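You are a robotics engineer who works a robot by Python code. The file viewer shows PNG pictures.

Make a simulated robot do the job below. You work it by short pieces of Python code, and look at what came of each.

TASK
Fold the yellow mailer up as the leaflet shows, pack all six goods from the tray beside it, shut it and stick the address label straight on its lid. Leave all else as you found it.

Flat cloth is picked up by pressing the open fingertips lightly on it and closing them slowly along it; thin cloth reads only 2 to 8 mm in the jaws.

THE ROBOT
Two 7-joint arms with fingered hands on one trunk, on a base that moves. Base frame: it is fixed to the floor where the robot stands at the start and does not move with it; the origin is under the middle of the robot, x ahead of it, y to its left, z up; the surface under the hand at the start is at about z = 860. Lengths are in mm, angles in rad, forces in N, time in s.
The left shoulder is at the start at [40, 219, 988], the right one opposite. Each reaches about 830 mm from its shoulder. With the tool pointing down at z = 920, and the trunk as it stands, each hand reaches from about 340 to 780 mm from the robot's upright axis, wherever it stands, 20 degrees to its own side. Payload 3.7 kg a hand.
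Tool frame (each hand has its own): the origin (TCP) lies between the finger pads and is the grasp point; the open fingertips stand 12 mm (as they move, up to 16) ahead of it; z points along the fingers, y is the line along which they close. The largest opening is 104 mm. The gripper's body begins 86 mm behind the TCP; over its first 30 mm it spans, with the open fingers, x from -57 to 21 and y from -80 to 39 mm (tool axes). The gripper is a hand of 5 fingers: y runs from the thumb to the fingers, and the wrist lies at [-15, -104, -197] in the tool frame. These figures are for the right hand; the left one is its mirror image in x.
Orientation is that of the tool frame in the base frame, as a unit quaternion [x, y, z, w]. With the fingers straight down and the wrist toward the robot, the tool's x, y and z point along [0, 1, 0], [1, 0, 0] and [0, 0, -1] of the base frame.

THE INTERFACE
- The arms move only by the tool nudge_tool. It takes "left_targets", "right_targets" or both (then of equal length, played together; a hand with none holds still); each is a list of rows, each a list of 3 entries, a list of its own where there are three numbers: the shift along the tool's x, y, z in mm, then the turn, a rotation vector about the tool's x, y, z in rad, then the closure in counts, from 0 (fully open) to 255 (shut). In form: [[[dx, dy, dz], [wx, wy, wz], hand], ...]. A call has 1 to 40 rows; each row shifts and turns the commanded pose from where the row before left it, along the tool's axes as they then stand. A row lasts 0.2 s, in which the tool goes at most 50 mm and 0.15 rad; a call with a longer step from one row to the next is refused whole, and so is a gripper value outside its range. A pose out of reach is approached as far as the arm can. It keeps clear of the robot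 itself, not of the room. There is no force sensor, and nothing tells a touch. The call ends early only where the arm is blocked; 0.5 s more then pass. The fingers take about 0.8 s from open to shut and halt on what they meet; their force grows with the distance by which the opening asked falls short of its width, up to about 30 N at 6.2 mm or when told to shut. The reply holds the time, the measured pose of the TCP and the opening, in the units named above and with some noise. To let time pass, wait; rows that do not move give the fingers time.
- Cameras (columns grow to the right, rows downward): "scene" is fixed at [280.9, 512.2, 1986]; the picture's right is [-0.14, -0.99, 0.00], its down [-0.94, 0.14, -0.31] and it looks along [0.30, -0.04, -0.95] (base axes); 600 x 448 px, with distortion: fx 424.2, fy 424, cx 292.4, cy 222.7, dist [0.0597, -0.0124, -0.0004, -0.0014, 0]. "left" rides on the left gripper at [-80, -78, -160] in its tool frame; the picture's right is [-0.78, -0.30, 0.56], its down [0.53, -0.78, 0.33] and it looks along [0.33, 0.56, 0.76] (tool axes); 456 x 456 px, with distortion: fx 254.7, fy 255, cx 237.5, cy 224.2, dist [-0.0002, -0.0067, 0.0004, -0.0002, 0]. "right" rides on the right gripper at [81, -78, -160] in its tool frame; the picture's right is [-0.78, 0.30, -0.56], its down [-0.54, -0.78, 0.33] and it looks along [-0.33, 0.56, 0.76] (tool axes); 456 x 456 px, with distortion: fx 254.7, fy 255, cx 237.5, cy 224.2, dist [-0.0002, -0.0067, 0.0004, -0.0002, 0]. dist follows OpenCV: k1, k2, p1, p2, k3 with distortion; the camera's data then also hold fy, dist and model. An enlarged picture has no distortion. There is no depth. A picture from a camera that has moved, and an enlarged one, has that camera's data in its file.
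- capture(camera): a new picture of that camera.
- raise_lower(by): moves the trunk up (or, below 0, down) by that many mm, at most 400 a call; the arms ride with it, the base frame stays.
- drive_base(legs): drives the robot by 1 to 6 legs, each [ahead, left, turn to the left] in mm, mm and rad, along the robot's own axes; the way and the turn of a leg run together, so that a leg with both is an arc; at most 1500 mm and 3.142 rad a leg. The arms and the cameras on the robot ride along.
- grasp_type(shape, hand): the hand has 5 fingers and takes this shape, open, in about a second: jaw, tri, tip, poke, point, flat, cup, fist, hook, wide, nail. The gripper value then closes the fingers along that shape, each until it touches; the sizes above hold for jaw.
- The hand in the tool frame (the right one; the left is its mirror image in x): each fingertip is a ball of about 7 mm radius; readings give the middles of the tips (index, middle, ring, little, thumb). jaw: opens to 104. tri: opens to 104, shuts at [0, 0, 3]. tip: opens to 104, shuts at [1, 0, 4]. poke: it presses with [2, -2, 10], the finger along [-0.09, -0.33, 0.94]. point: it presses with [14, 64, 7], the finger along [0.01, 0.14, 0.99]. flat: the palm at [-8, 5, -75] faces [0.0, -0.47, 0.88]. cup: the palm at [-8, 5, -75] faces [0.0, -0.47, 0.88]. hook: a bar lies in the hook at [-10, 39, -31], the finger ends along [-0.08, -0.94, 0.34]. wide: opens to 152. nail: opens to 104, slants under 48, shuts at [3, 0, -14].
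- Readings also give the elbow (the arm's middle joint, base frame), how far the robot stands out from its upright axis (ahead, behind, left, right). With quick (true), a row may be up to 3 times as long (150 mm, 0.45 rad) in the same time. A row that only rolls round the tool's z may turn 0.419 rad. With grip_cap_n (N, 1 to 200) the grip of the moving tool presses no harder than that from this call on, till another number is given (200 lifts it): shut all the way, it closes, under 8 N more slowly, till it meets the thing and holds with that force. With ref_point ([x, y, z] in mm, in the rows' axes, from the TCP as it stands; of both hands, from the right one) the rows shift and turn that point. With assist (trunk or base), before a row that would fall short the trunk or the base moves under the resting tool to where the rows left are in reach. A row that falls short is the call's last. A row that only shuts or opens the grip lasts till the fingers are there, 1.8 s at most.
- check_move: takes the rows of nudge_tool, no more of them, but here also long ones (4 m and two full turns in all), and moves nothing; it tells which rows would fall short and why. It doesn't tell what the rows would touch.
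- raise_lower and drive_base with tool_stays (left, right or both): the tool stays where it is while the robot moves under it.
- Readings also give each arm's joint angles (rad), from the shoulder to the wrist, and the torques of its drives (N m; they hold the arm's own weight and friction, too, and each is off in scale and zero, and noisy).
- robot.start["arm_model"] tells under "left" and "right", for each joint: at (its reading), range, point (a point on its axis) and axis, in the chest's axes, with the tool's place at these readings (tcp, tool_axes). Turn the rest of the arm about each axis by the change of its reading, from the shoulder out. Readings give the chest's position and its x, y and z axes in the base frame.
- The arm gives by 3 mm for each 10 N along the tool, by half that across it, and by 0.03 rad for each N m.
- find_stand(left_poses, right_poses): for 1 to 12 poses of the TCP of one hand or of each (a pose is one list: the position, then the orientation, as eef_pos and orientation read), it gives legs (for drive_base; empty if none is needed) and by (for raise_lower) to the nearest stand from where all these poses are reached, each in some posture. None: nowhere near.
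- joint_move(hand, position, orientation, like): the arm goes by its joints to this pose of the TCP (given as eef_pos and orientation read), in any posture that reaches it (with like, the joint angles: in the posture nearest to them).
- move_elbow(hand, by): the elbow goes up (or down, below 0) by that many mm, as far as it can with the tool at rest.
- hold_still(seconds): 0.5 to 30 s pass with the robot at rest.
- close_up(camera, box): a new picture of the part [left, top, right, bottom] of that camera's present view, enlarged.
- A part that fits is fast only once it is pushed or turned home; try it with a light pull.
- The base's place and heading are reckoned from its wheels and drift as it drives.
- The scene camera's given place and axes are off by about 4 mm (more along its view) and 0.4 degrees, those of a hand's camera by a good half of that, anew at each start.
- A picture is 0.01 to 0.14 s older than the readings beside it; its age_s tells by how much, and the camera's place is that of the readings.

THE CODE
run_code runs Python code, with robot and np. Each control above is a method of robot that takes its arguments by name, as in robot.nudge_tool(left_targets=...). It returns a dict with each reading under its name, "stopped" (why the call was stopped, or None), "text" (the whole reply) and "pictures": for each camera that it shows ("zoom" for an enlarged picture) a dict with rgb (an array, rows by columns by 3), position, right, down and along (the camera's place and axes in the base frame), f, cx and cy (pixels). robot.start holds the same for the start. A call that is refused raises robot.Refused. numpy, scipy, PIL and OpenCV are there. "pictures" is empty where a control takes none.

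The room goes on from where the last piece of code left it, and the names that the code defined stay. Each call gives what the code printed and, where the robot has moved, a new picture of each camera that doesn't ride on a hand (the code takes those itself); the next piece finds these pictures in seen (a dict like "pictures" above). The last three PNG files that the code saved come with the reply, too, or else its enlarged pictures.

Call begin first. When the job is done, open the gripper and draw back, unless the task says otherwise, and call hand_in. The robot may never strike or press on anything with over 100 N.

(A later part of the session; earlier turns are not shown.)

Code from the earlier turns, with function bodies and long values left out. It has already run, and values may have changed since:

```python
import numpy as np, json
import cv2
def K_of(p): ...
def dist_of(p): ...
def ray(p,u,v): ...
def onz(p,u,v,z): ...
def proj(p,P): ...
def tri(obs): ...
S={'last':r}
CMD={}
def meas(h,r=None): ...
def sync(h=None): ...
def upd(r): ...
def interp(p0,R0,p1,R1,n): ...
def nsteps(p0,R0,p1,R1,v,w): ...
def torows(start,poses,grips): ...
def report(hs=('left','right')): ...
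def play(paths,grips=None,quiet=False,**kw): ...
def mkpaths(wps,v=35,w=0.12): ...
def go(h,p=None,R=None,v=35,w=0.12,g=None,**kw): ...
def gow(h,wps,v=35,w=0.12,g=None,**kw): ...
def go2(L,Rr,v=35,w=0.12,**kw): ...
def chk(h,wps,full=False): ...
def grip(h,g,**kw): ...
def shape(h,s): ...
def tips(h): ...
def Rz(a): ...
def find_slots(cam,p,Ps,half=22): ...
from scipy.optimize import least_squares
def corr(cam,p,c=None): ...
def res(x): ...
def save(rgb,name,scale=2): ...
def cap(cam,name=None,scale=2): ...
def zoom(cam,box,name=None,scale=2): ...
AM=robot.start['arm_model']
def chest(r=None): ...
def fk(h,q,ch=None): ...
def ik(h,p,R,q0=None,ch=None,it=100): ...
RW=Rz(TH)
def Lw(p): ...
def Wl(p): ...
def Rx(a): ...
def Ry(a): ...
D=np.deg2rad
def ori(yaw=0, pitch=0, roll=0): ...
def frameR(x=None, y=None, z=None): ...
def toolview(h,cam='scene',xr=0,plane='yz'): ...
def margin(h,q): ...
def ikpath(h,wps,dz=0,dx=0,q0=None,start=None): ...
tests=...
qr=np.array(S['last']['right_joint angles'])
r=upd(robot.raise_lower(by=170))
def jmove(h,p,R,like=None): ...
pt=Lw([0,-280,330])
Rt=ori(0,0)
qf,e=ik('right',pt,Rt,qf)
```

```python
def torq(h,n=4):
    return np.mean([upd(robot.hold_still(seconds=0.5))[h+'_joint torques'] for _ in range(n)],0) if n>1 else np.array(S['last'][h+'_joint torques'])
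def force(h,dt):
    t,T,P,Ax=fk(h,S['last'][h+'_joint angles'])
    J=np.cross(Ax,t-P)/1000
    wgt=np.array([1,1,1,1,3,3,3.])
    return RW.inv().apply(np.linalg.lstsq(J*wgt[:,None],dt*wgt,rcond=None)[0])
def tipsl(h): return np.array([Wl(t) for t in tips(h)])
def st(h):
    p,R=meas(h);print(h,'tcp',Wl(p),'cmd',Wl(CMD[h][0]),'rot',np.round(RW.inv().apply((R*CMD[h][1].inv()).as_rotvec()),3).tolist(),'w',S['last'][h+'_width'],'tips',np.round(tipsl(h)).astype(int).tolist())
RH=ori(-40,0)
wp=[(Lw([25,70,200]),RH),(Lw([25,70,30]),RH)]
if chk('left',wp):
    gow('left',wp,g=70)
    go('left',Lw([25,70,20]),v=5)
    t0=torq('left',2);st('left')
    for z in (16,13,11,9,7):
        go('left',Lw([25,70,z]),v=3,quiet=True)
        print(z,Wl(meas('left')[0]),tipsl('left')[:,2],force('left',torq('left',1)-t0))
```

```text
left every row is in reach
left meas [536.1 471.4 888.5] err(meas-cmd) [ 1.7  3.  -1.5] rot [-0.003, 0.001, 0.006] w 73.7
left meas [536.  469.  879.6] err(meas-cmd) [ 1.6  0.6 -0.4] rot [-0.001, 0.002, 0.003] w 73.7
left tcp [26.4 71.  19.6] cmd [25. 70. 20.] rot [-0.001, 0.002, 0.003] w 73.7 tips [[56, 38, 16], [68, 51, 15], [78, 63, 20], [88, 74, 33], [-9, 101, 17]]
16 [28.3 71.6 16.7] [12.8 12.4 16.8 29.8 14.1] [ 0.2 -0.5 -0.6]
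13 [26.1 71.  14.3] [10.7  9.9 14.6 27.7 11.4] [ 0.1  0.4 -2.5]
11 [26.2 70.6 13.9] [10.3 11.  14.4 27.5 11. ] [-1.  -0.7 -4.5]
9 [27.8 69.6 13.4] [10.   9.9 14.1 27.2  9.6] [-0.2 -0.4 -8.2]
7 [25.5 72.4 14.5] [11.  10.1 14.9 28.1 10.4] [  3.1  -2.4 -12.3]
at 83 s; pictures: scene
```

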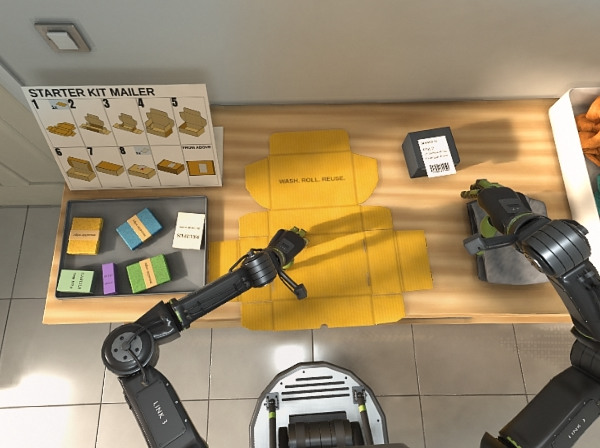

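```python
shape('right','nail');grip('right',150,quiet=True);upd(robot.hold_still(seconds=0.5));print(S['last']['right_fingertips'],S['last']['right_width'])
THB=np.array(S['last']['right_fingertips'][4],float)
def at(pl,R,off): return (Lw(pl)-R.apply(off),R)
Rf=ori(15,35)
wp=[at([-120,-150,150],ori(15,20),THB),at([-185,-60,60],Rf,THB),at([-185,-60,-10],Rf,THB)]
if chk('right',wp):
    gow('right',wp[:2]);gow('right',wp[2:],v=15);st('right')
    cap('right','a.png');zoom('scene',[230,230,430,370],'b.png')
```

```text
right nail [[-0.1, 57.4, 1.9], [-8.4, -3.9, -42.1], [-25.2, -7.7, -51.4], [-35.8, -8.8, -58.2], [-0.3, -60.0, 1.7]] None
[[1.6, 28.4, -14.1], [-9.4, -4.6, -47.3], [-25.0, -6.4, -55.2], [-36.0, -8.0, -62.8], [1.0, -28.4, -14.9]] 42.6
right right hand would fall short: row 1, 2, 3 (row 1: joint 4 at its end (1 is at the shoulder); short by 11.0 mm and 0.017 rad; another posture of the arm reaches the last pose; with assist the robot looks for a place from which the rows are in reach)
at 87 s; pictures: scene
```

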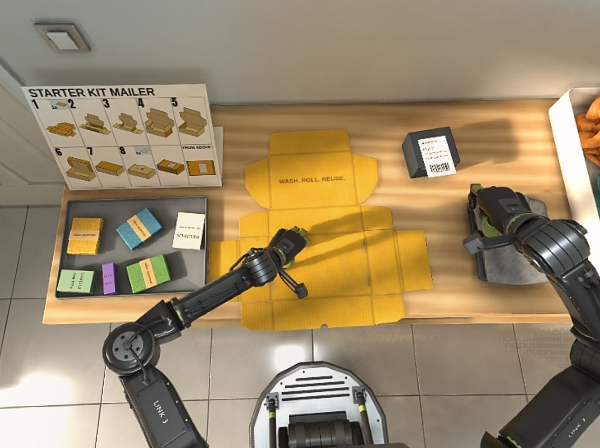

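```python
for yaw,pit in [(15,35),(25,30),(35,30),(25,20)]:
    Rf=ori(yaw,pit)
    wp=[at([-60,-200,70],ori(yaw,10),THB),at([-185,-60,40],Rf,THB),at([-185,-60,-10],Rf,THB)]
    print(yaw,pit,[ (np.round(q,2).tolist(),round(e,3)) for q,e,w in ikpath('right',wp)])
    chk('right',wp)
```

```text
15 35 [([1.08, 1.1, -1.22, 2.19, 0.7, -1.08, 0.94], np.float64(0.0)), ([0.79, 0.68, -1.68, 2.48, -0.55, -1.58, 1.45], np.float64(0.058)), ([0.73, 0.72, -1.75, 2.42, -0.65, -1.5, 1.53], np.float64(0.0))]
right right hand would fall short: row 2 (row 2: joint 4 at its end (1 is at the shoulder); short by 71.0 mm and 0.157 rad; another posture of the arm reaches the last pose; with assist the robot looks for a place from which the rows are in reach)
25 30 [([1.06, 1.13, -1.18, 2.15, 0.85, -0.94, 0.7], np.float64(0.0)), ([0.69, 0.79, -1.44, 2.48, -0.31, -1.25, 1.26], np.float64(0.076)), ([0.59, 0.83, -1.49, 2.44, -0.46, -1.19, 1.32], np.float64(0.0))]
right right hand would fall short: row 2 (row 2: joint 4 at its end (1 is at the shoulder); short by 53.0 mm and 0.105 rad; another posture of the arm reaches the last pose; with assist the robot looks for a place from which the rows are in reach)
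35 30 [([1.04, 1.14, -1.15, 2.1, 1.05, -0.84, 0.41], np.float64(0.0)), ([0.53, 0.88, -1.2, 2.48, -0.13, -0.96, 1.04], np.float64(0.058)), ([0.41, 0.89, -1.23, 2.42, -0.3, -0.89, 1.09], np.float64(0.0))]
right right hand would fall short: row 2 (row 2: joint 4 at its end (1 is at the shoulder); short by 29.0 mm and 0.052 rad; another posture of the arm reaches the last pose; with assist the robot looks for a place from which the rows are in reach)
25 20 [([1.06, 1.13, -1.18, 2.15, 0.85, -0.94, 0.7], np.float64(0.0)), ([0.85, 0.74, -1.42, 2.48, 0.05, -1.38, 1.21], np.float64(0.061)), ([0.73, 0.78, -1.5, 2.45, -0.14, -1.29, 1.26], np.float64(0.0))]
right right hand would fall short: row 2 (row 2: joint 4 at its end (1 is at the shoulder); short by 32.0 mm and 0.035 rad; another posture of the arm reaches the last pose; with assist the robot looks for a place from which the rows are in reach)
at 87 s; pictures: scene
```

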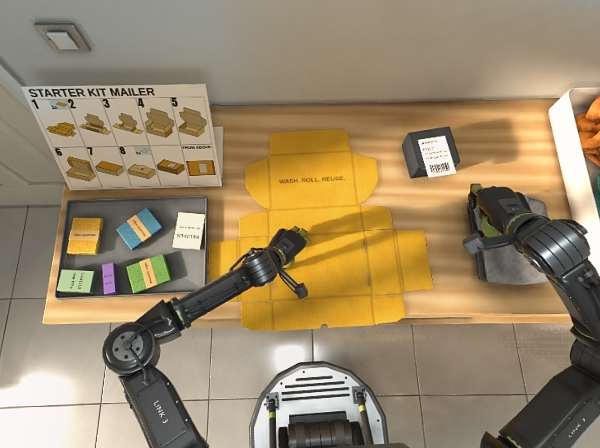

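```python
Rf=ori(35,15)
wp=[at([-60,-200,70],ori(35,10),THB),at([-150,-30,40],Rf,THB),at([-180,-20,20],Rf,THB),at([-180,-20,-9],Rf,THB)]
if chk('right',wp):
    gow('right',wp[:3]);gow('right',wp[3:],v=15);st('right');print(S['last']['right_joint angles'])
    cap('right','a.png');zoom('scene',[230,230,430,370],'b.png')
```

```text
right every row is in reach
right meas [351.  410.7 873.9] err(meas-cmd) [ 1.  -0.4  0.9] rot [0.002, -0.001, 0.0] w 42.6
right meas [350.3 410.2 848.5] err(meas-cmd) [ 0.3 -0.9  4.5] rot [0.008, -0.009, 0.002] w 43.8
right tcp [-153.4   -3.7  -11.5] cmd [-153.8   -2.9  -16. ] rot [0.009, -0.008, 0.002] w 43.8 tips [[-135, 12, 10], [-162, -21, 33], [-156, -36, 40], [-153, -47, 47], [-180, -21, -5]]
[0.73, 0.668, -1.365, 2.365, 0.112, -1.227, 1.007]
at 93 s; pictures: scene, a.png, b.png
```

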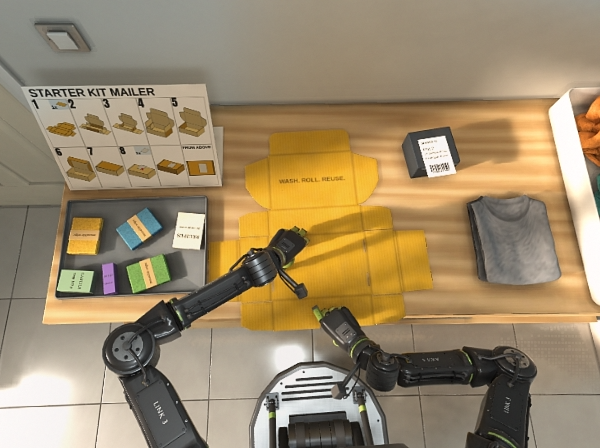

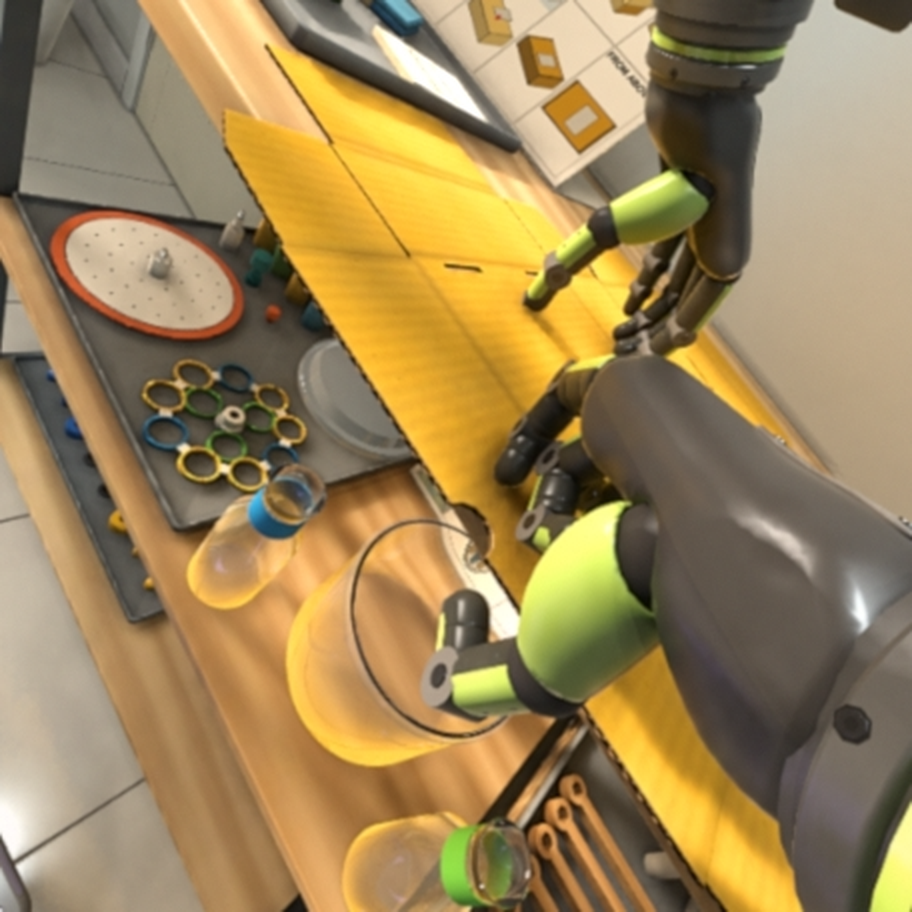

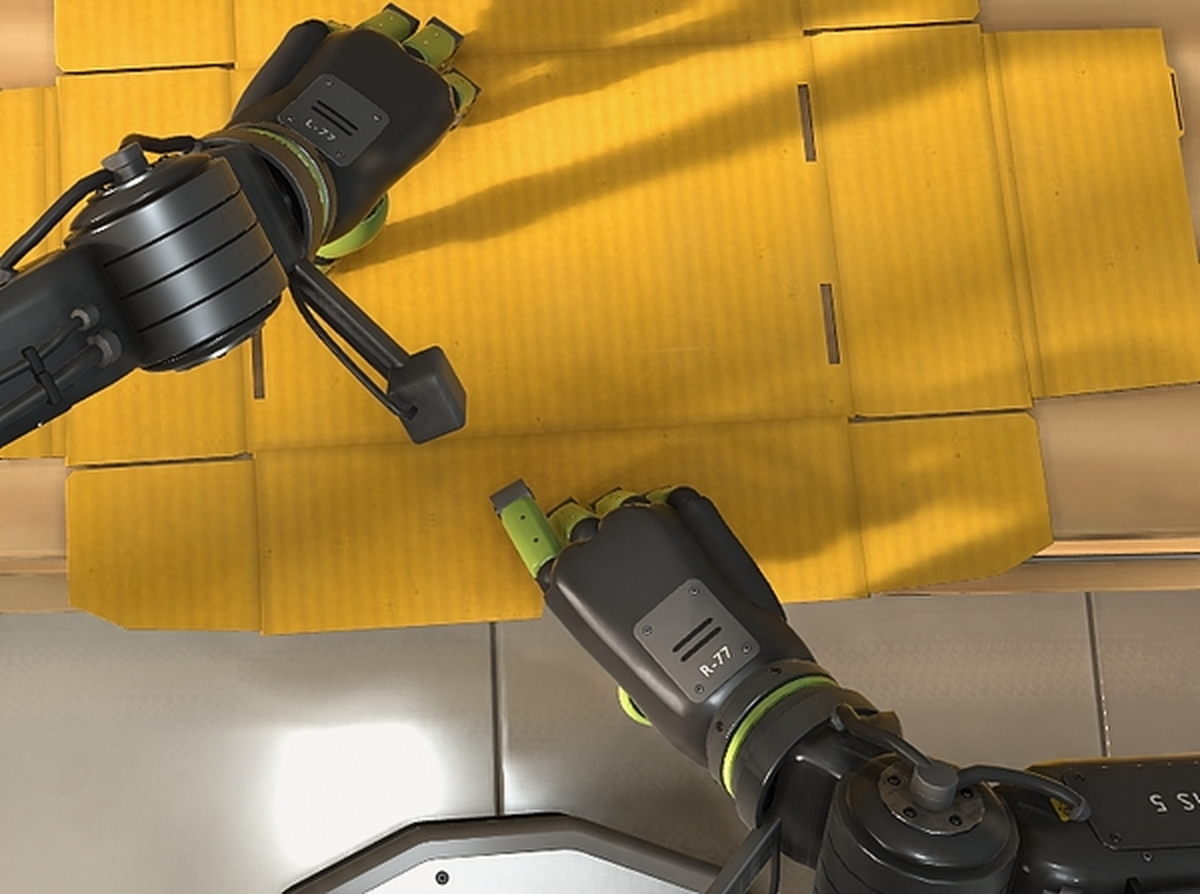

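```python
def fw(th,y,rho=66,off=10):
    a=D(th);return [-88-rho*np.cos(a)-off*np.sin(a),y,3+rho*np.sin(a)-off*np.cos(a)]
Rf=ori(35,24)
wp=[at([-178,-24,-10],Rf,THB),at([-157,-24,-10],Rf,THB)]
if chk('right',wp):
    gow('right',wp,v=8,w=0.06);st('right')
    t0=torq('right',2)
    for th,pit in [(10,22),(20,19),(30,16),(45,12),(60,8)]:
        gow('right',[at(fw(th,-24-th*0.1),ori(35,pit),THB)],v=6,w=0.05,quiet=True)
        print(th,tipsl('right')[4],np.array(fw(th,-24-th*0.1)),force('right',torq('right',1)-t0))
    cap('right','a.png');zoom('scene',[200,180,440,360],'b.png')
```

```text
right every row is in reach
right meas [372.4 404.  848.3] err(meas-cmd) [-0.8 -1.5  0.4] rot [0.001, 0.002, -0.001] w 42.0
right tcp [-130.9   -8.   -11.7] cmd [-130.2   -6.5  -12.1] rot [0.001, 0.002, -0.001] w 42.0 tips [[-115, 5, 11], [-145, -29, 30], [-140, -45, 36], [-137, -56, 42], [-158, -26, -10]]
10 [-156.6  -26.     1.1] [-154.7  -25.     4.6] [ 0.6 -0.6  3.2]
20 [-154.7  -25.    14.6] [-153.4  -26.    16.2] [3.1 0.5 3.4]
30 [-150.6  -27.7   24.7] [-150.2  -27.    27.3] [4.3 1.3 4.3]
45 [-142.6  -28.8   41.1] [-141.7  -28.5   42.6] [4.5 1.  3.7]
60 [-131.8  -30.3   53. ] [-129.7  -30.    55.2] [4.3 0.3 5.2]
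at 100 s; pictures: scene, a.png, b.png
```

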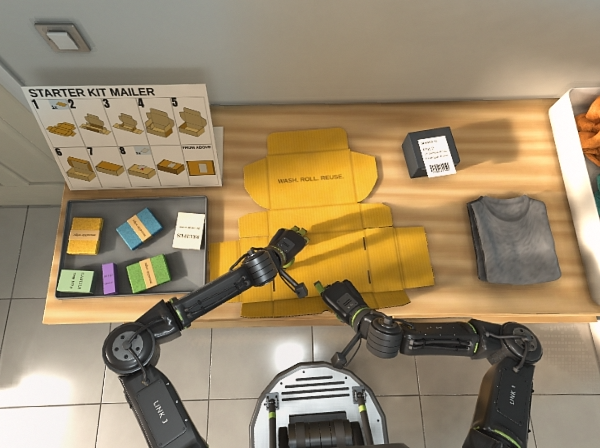

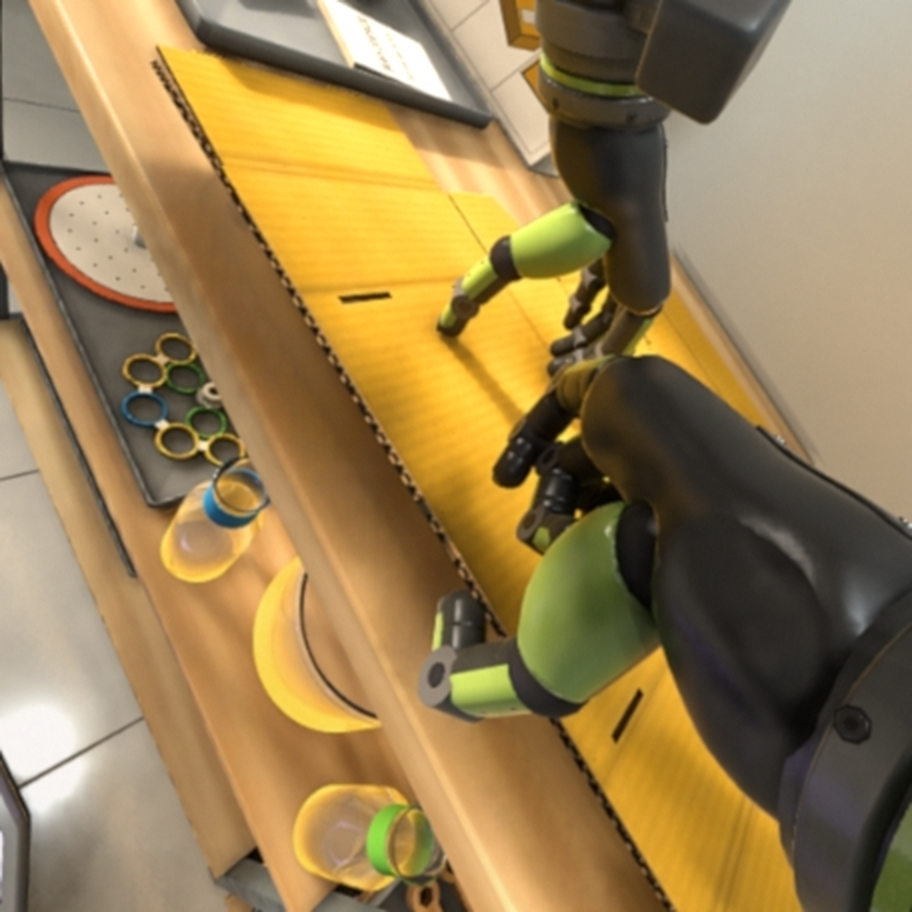

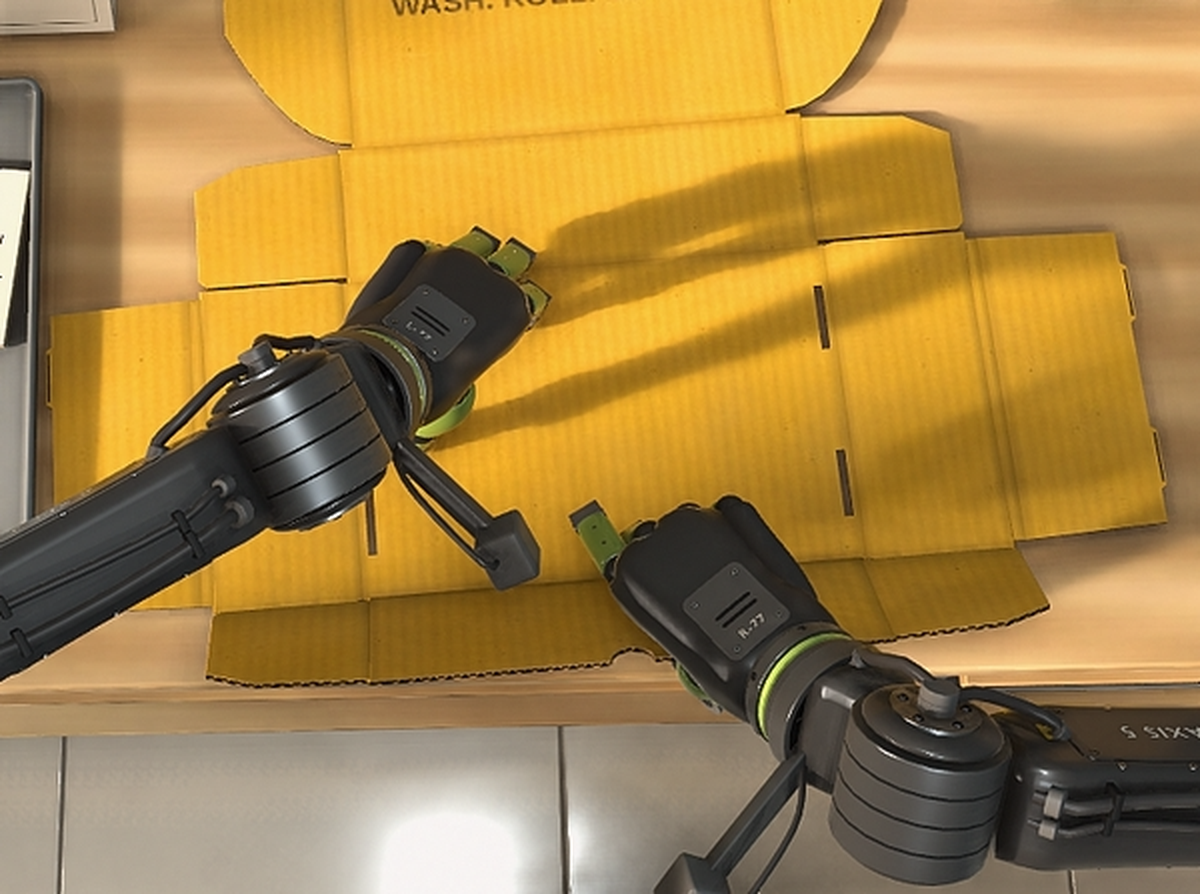

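```python
def panels():
    P={}
    # name: (parent, hinge point, hinge axis (positive = fold up/in), polygon)
    P['base']=(None,None,None,[(-88,-131.5),(88,-131.5),(88,131.5),(-88,131.5)])
    P['front']=('base',(-88,0),(0,1),[(-88,-131),(-164.5,-131),(-164.5,-11),(-155,0),(-164.5,11),(-164.5,131),(-88,131)])
    P['back']=('base',(88,0),(0,-1),[(88,-131),(166,-131),(166,131),(88,131)])
    P['lid']=('back',(166.5,0),(0,-1),[(166.5,-123.5),(335.5,-123.5),(335.5,123.5),(166.5,123.5)])
    P['tuck']=('lid',(335.5,0),(0,-1),[(335.5,-118),(390,-118),(403,-112),(409,-97),(409,97),(403,112),(390,118),(335.5,118)])
    for s,n in((1,'L'),(-1,'R')):
        m=lambda pts:[(x,s*y) for x,y in pts]
        P['earF'+n]=('front',(0,s*131),(s,0),m([(-90,131),(-90,213),(-148,213),(-164.5,188),(-164.5,131)]))
        P['earB'+n]=('back',(0,s*131),(s,0),m([(90,131),(90,213),(148,213),(165,188),(165,131)]))
        P['dust'+n]=('lid',(0,s*123.5),(s,0),m([(168,123.5),(174,141),(186,157),(212,177),(244,192.5),(305,192.5),(329,123.5)]))
        P['side'+n]=('base',(0,s*131.5),(s,0),m([(-87.5,131.5),(-87.5,212.5),(87.5,212.5),(87.5,131.5)]))
        P['strip'+n]=('side'+n,(0,s*212.5),(s,0),m([(-83,212.5),(-83,219),(83,219),(83,212.5)]))
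        P['inner'+n]=('strip'+n,(0,s*219),(s,0),m([(-82,219),(-81,295),(-63,295),(-62,298.5),(-31,298.5),(-30,295),(30,295),(31,298.5),(62,298.5),(63,295),(81,295),(82,219)]))
    return P
PN=panels()
M={k:0. for k in PN if k!='base'};M.update(x=0.,y=0.,z=3.,yaw=0.,rx=0.,ry=0.)
def xf(M):
    T={}
    for k,(par,hp,ax,poly) in PN.items():
        if par is None:
            T[k]=((Rz(D(M['yaw']))*Ry(D(M['ry']))*Rx(D(M['rx']))).as_matrix(),np.array([M['x'],M['y'],M['z']]))
        else:
            R,t=T[par];Ri=cv2.Rodrigues(np.array([ax[0],ax[1],0.])*D(M[k]))[0];h=np.array([hp[0],hp[1],0.])
            T[k]=(R@Ri,t+R@(h-Ri@h))
    return T
def mp(k,x,y,z=0,M_=None,T=None):
    R,t=(T or xf(M_ or M))[k];return t+R@np.array([x,y,z],float)
def wire(p,name=None,M_=None,scale=2,only=None):
    T=xf(M_ or M);im=cv2.resize(p['rgb'],None,fx=scale,fy=scale,interpolation=cv2.INTER_CUBIC)
    def seg(a,b,col):
        Pw=np.array([Lw(a+(b-a)*s) for s in np.linspace(0,1,6)])
        if ((Pw-p['position'])@p['along']).min()<30: return
        uv=(proj(p,Pw)+0.5)*scale-0.5
        if np.abs(uv).max()<1e5: cv2.polylines(im,[np.round(uv*8).astype(np.int32)],False,col,1,cv2.LINE_AA,3)
    for k,(par,hp,ax,poly) in PN.items():
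        if only and k not in only: continue
        V=[mp(k,x,y,T=T) for x,y in poly]
        for a,b in zip(V,V[1:]+V[:1]): seg(a,b,(0,60,255))
    for sx in(1,-1):
        for sy in(1,-1): seg(mp('base',sx*28.5,sy*127.5,T=T),mp('base',sx*64.3,sy*127.5,T=T),(255,0,0))
    if name: save(im,name,1)
    return im
def fit(obs,free,prior=0.02):
    # obs: (pic,u,v (in 2x picture),panel,x,y[,z])
    x0=np.array([M[k] for k in free])
    def f(x):
        M2=dict(M);M2.update(zip(free,x));T=xf(M2);out=[]
        for o in obs:
            oo,d=ray(o[0],(o[1]+.5)/2-.5,(o[2]+.5)/2-.5);out+=list(np.cross(Lw(mp(*o[3:],T=T))-oo,d))
        return np.r_[out,(x-x0)*prior]
    s=least_squares(f,x0);M.update(zip(free,[float(a) for a in s.x]))
    print({k:round(M[k],1) for k in free},'res',np.linalg.norm(s.fun[:-len(free)].reshape(-1,3),axis=1))
gow('right',[at(fw(25,-30,70),ori(35,12),THB),at([-170,-50,80],ori(35,8),THB)],v=10)
gow('right',[at([-150,-170,110],ori(35,5),THB)])
pa=cap('right','a.png');pb=zoom('scene',[195,120,445,340],'b.png')
```

```text
right meas [355.8 378.  929.3] err(meas-cmd) [-0.7 -1.8  0.1] rot [0.002, -0.002, 0.004] w 43.4
right meas [366.8 257.  956.5] err(meas-cmd) [ 1.2 -1.2 -1.1] rot [-0.003, -0.001, 0.002] w 43.4
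at 105 s; pictures: scene, a.png, b.png
```

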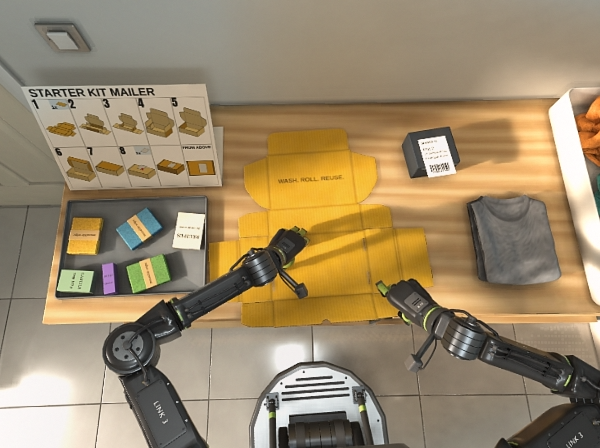

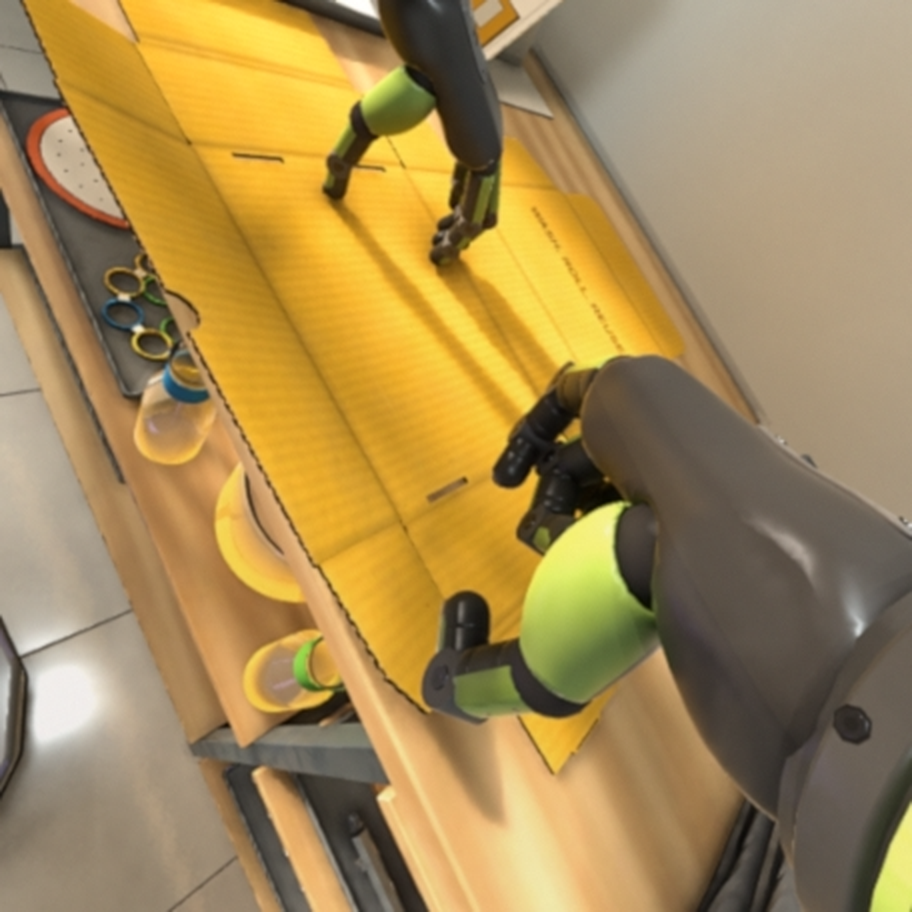

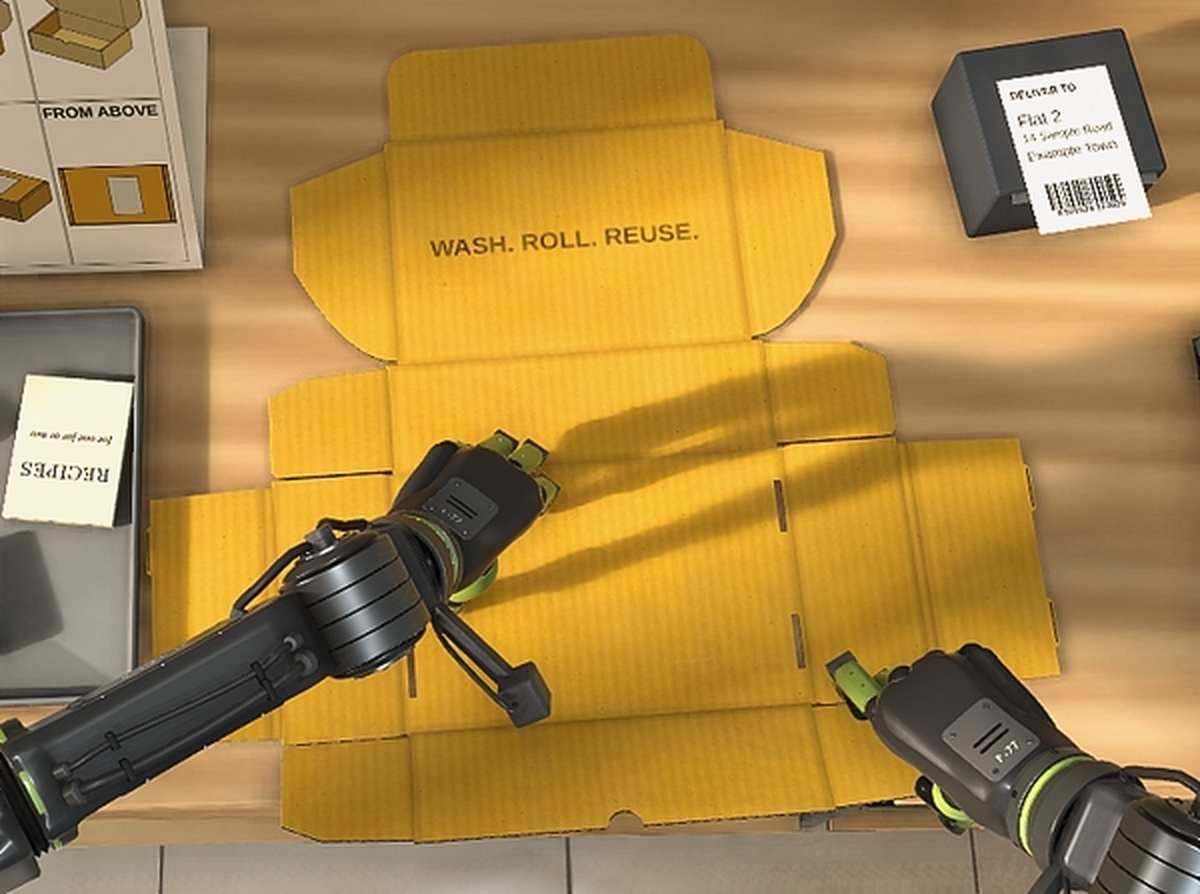

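```python
M['front']=20
fit([(pb,777,480,'base',64.3,-127.5),(pb,782,531,'base',28.5,-127.5),(pb,796,614,'base',-28.5,-127.5),(pb,802,668,'base',-64.3,-127.5),(pb,413,697,'base',-64.3,127.5),
 (pb,415,842,'front',-164.5,131),(pb,836,805,'front',-164.5,-131),(pa,318,566,'front',-164.5,-131),(pa,127,215,'front',-164.5,60)][:-1]+[(pa,232,154,'base',-64.3,127.5),(pa,428,497,'base',-64.3,-127.5),(pb,385,145,'lid',335.5,123.5),(pb,723,121,'lid',335.5,-123.5)],['x','y','yaw','front'])
wire(pa,'a.png');wire(pb,'b.png')
```

```text
{'x': 1.9, 'y': -0.8, 'yaw': 0.8, 'front': 26.4} res [0.5 1.3 0.8 0.3 1.  1.1 1.5 0.4 1.6 2.5 2.7 1.6]
at 105 s; pictures: a.png, b.png
```

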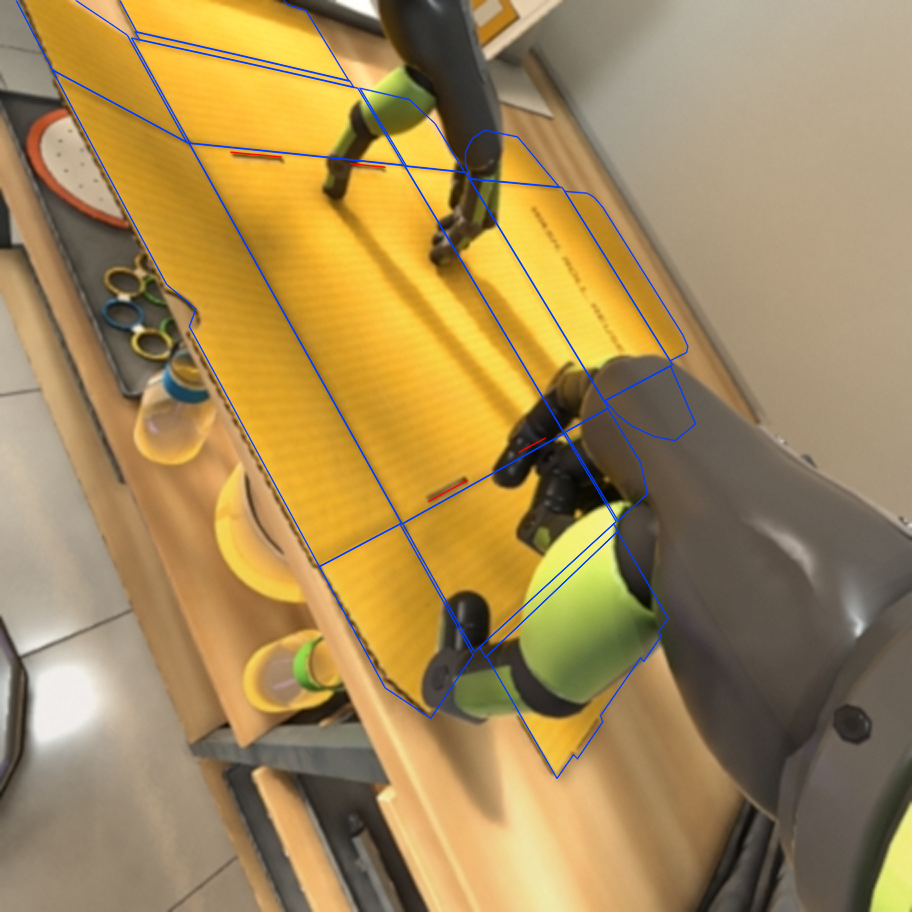

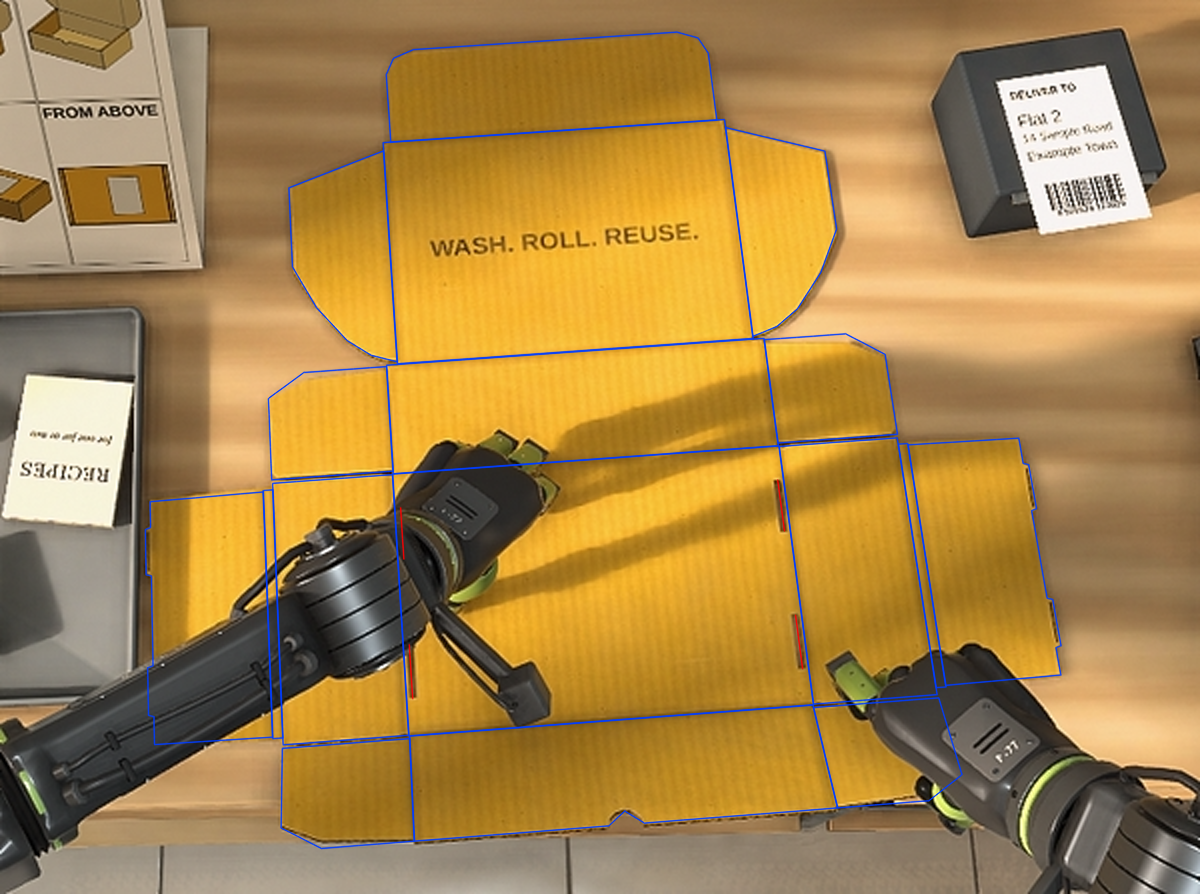

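```python
def spheres(h,p,R,ft=None):
    s=1 if h=='right' else -1
    ft=np.array(ft if ft is not None else S['last'][h+'_fingertips'],float).copy();ft[:,0]*=s
    B=[(-15,-112,-192,40),(-15,-85,-170,36),(-15,-62,-138,33),(-15,-40,-112,26),(-3,-10,-100,18),(-30,-12,-97,18),(5,25,-83,13),(-12,28,-82,13),(-28,20,-80,13),(-42,10,-78,13),(3,-26,-80,17),(86,-86,-172,22),(50,-88,-175,10),(20,-90,-178,10)]
    mcp=np.array([(5,28,-78),(-12,30,-77),(-28,22,-75),(-42,12,-72),(3,-28,-72)],float)
    for i in range(5):
        a,b=mcp[i],ft[i];d=np.linalg.norm(b-a);Lf=[88,92,88,72,84][i]
        bulge=np.sqrt(max(0,Lf**2-d**2))/2*0.8;u=(b-a)/d
        n=np.array([0,u[2],-u[1]])*(1 if i<4 else -1)
        for t in (0.25,0.5,0.75,1.0):
            B.append((*(a+(b-a)*t+n*bulge*np.sin(np.pi*t)),9 if t<1 else 7.5))
    B=np.array(B,float);B[:,0]*=s
    return np.array([Wl(q) for q in p+R.apply(B[:,:3])]),B[:,3]
def hh(pl=None,pr=None,fl=None,fr=None):
    a,ra=spheres('left',*(pl or CMD['left']),fl);b,rb=spheres('right',*(pr or CMD['right']),fr)
    d=np.linalg.norm(a[:,None]-b[None],axis=2)-ra[:,None]-rb[None]
    i,j=np.unravel_index(d.argmin(),d.shape);return round(float(d.min())),int(i),int(j)
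from matplotlib.path import Path
def pdist(c,k,T):
    R,t=T[k];q=(c-t)@R;poly=np.array(PN[k][3],float)
    ins=Path(poly).contains_points(q[:,:2])
    a=poly;b=np.roll(poly,-1,0);ab=b-a
    tt=np.clip(((q[:,None,:2]-a)*ab).sum(2)/(ab**2).sum(1),0,1)
    d2=np.linalg.norm(q[:,None,:2]-(a+tt[...,None]*ab),axis=2).min(1)
    dz=np.maximum(np.abs(q[:,2]+1.5)-1.5,0)
    return np.hypot(np.where(ins,0,d2),dz)
def hb(h,pose=None,M_=None,ft=None,lim=8):
    c,r=spheres(h,*(pose or CMD[h]),ft);T=xf(M_ or M);out={}
    for k in PN:
        d=pdist(c,k,T)-r
        if d.min()<lim: out[k]=(round(float(d.min())),int(d.argmin()))
    d=c[:,2]-r
    if d.min()<lim: out['table']=(round(float(d.min())),int(d.argmin()))
    return out
def fw(th,y,rho=64,off=10.5):
    M2=dict(M,front=th);return mp('front',-88-rho,y,-off,M_=M2)
RH=ori(-75,0)
wpl=[(Lw([25,70,40]),None),(Lw([40,80,40]),RH)]
if chk('left',wpl):
    gow('left',wpl,v=20,g=10);t0l=torq('left',2)
    go('left',Lw([40,80,6]),v=5);print(force('left',torq('left',1)-t0l));st('left')
for th in (26,60,90,120,150):
    P=at(fw(th,-50),ori(25,max(0,20-th*0.2)),THB)
    print(th,hh(pr=P),hb('right',P,dict(M,front=th)),hb('left',None,dict(M,front=th)))
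```

```text
Traceback (most recent call last):
  File "code24", line 18, in <module>
    from matplotlib.path import Path
ModuleNotFoundError: No module named 'matplotlib'
at 105 s; pictures: none, as the robot has not moved
```

```python
def pdist(c,k,T):
    R,t=T[k];q=(c-t)@R;poly=np.array(PN[k][3],np.float32)
    d2=np.array([max(0,-cv2.pointPolygonTest(poly,(float(a),float(b)),True)) for a,b in q[:,:2]])
    dz=np.maximum(np.abs(q[:,2]+1.5)-1.5,0)
    return np.hypot(d2,dz)
def hb(h,pose=None,M_=None,ft=None,lim=8):
    c,r=spheres(h,*(pose or CMD[h]),ft);T=xf(M_ or M);out={}
    for k in PN:
        d=pdist(c,k,T)-r
        if d.min()<lim: out[k]=(round(float(d.min())),int(d.argmin()))
    d=c[:,2]-r
    if d.min()<lim: out['table']=(round(float(d.min())),int(d.argmin()))
    return out
def fw(th,y,rho=64,off=10.5):
    M2=dict(M,front=th);return mp('front',-88-rho,y,-off,M_=M2)
RH=ori(-75,0)
wpl=[(Lw([25,70,40]),None),(Lw([40,80,40]),RH)]
if chk('left',wpl):
    gow('left',wpl,v=20,g=10);t0l=torq('left',2)
    go('left',Lw([40,80,6]),v=5);print(force('left',torq('left',1)-t0l));st('left')
for th in (26,60,90,120,150):
    P=at(fw(th,-50),ori(25,max(0,20-th*0.2)),THB)
    print(th,hh(pr=P),hb('right',P,dict(M,front=th)),hb('left',None,dict(M,front=th)))
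```

```text
left every row is in reach
left meas [551.2 479.  898.9] err(meas-cmd) [ 1.   1.9 -1.1] rot [0.0, -0.004, -0.002] w 95.9
left meas [552.3 476.6 872.6] err(meas-cmd) [ 2.1 -0.5  6.6] rot [-0.017, -0.012, 0.0] w 94.7
[  1.   -1.3 -12. ]
left tcp [42.2 79.7 12.6] cmd [40. 80.  6.] rot [-0.016, -0.013, 0.0] w 94.7 tips [[51, 25, 10], [67, 27, 11], [84, 31, 14], [98, 37, 34], [28, 135, 10]]
26 (126, 14, 15) {'front': (0, 33)} {'base': (-8, 17), 'back': (1, 25), 'sideL': (-6, 33), 'table': (-5, 17)}
60 (103, 6, 15) {'front': (1, 33)} {'base': (-8, 17), 'back': (1, 25), 'sideL': (-6, 33), 'table': (-5, 17)}
90 (76, 6, 15) {'front': (1, 33)} {'base': (-8, 17), 'back': (1, 25), 'sideL': (-6, 33), 'table': (-5, 17)}
120 (55, 14, 15) {'front': (1, 33)} {'base': (-8, 17), 'back': (1, 25), 'sideL': (-6, 33), 'table': (-5, 17)}
150 (37, 15, 16) {'front': (1, 33)} {'base': (-8, 17), 'back': (1, 25), 'sideL': (-6, 33), 'table': (-5, 17)}
at 110 s; pictures: scene
```

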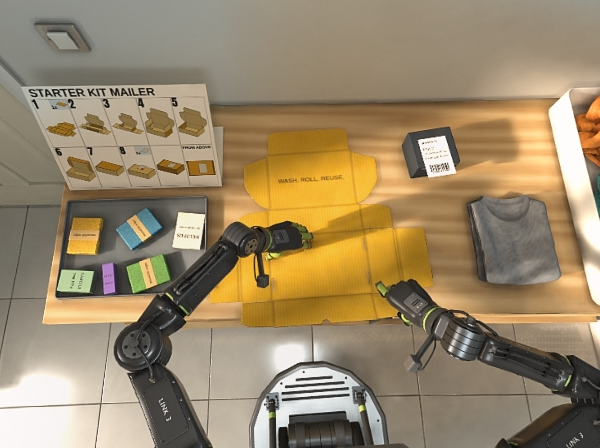

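```python
def fpose(th,y=-35,**k): return at(fw(th,y,**k),ori(30,max(0,20-th*0.2)),THB)
wp=[at([-165,-60,70],ori(35,10),THB),at([-176,-30,45],ori(35,12),THB),at([-172,-30,14],ori(35,15),THB),at(fw(20,-30),ori(35,15),THB)]
if chk('right',wp+[fpose(t) for t in (40,60,80,100,122)]):
    gow('right',wp,v=20);t0=torq('right',2)
    for th in (35,50,65,80,95,110,122):
        if not gow('right',[fpose(th)],v=7,w=0.05,quiet=True): break
        print(th,tipsl('right')[4],fw(th,-35),force('right',torq('right',1)-t0))
    pa=cap('right');pb=zoom('scene',[195,120,445,340])
    M['front']=120;wire(pa,'a.png');wire(pb,'b.png')
```

```text
right every row is in reach
right meas [378.6 394.6 865.9] err(meas-cmd) [-0.8 -1.  -2.1] rot [-0.004, 0.001, -0.0] w 43.4
35 [-145.9  -37.1   30.6] [-144.   -37.9   31.1] [1.6 1.4 0. ]
50 [-136.3  -38.3   41.7] [-134.7  -37.7   45.3] [3.7 1.9 0.9]
65 [-125.   -40.2   55.4] [-122.1  -37.5   56.6] [5.2 2.5 2.6]
80 [-109.5  -39.6   64.1] [-107.   -37.3   64.2] [4.4 1.3 3.7]
95 [-91.6 -38.7  68.1] [-90.5 -37.1  67.7] [3.1 0.9 5. ]
110 [-78.3 -36.7  64.9] [-73.5 -36.9  66.7] [ 3.2 -0.5  6. ]
122 [-64.8 -35.7  63.3] [-60.6 -36.7  62.8] [ 3.3 -0.8  5.6]
at 122 s; pictures: scene, a.png, b.png
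```

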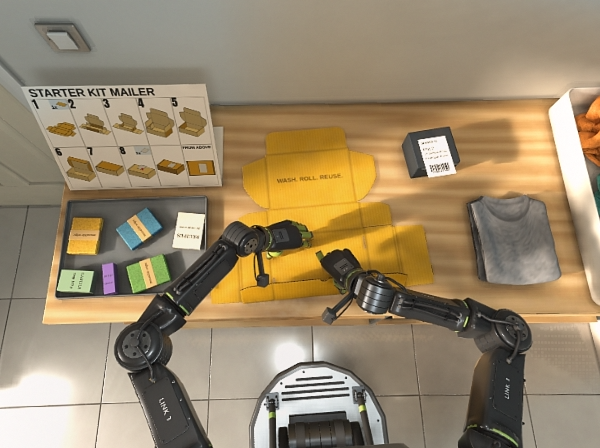

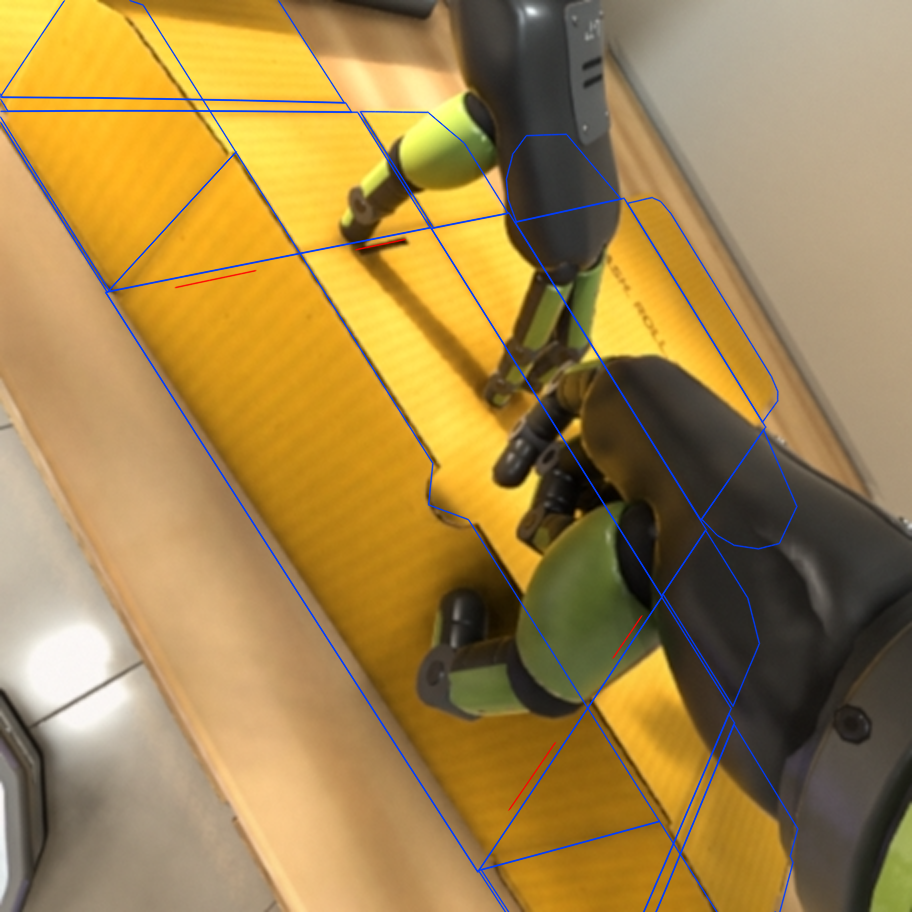

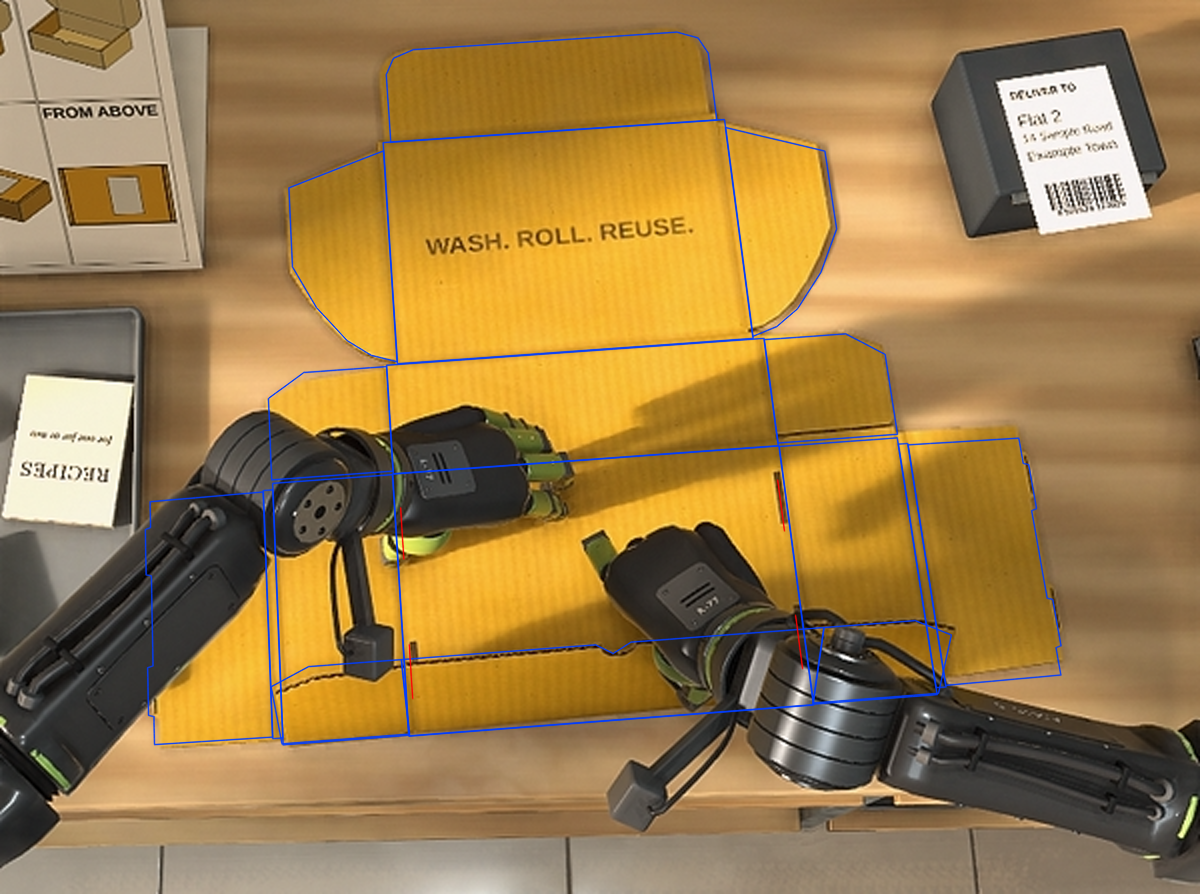

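```python
for s,n in((1,'L'),(-1,'R')):
    m=lambda pts:[(x,s*y) for x,y in pts]
    PN['earF'+n]=PN['earF'+n][:3]+(m([(-90,131),(-90,213),(-148,213),(-159,190),(-164.5,131)]),)
    PN['earB'+n]=PN['earB'+n][:3]+(m([(90,131),(90,213),(148,213),(159,190),(165,131)]),)
gow('right',[fpose(t) for t in (110,95,80,65)],v=8)
gow('right',[at([-140,-60,110],ori(35,5),THB),at([-120,-200,130],ori(35,5),THB)])
pa=cap('right');pb=zoom('scene',[195,120,445,340])
M.update(front=90,x=3.5,yaw=1.5);wire(pa,'a.png');wire(pb,'b.png')
```

```text
right meas [406.8 384.  903.2] err(meas-cmd) [ 0.6 -1.7 -2. ] rot [-0.001, 0.005, 0.002] w 43.5
right meas [392.1 224.9 977.4] err(meas-cmd) [-0.8 -0.9 -0.2] rot [0.005, 0.004, -0.001] w 43.5
at 129 s; pictures: scene, a.png, b.png
```

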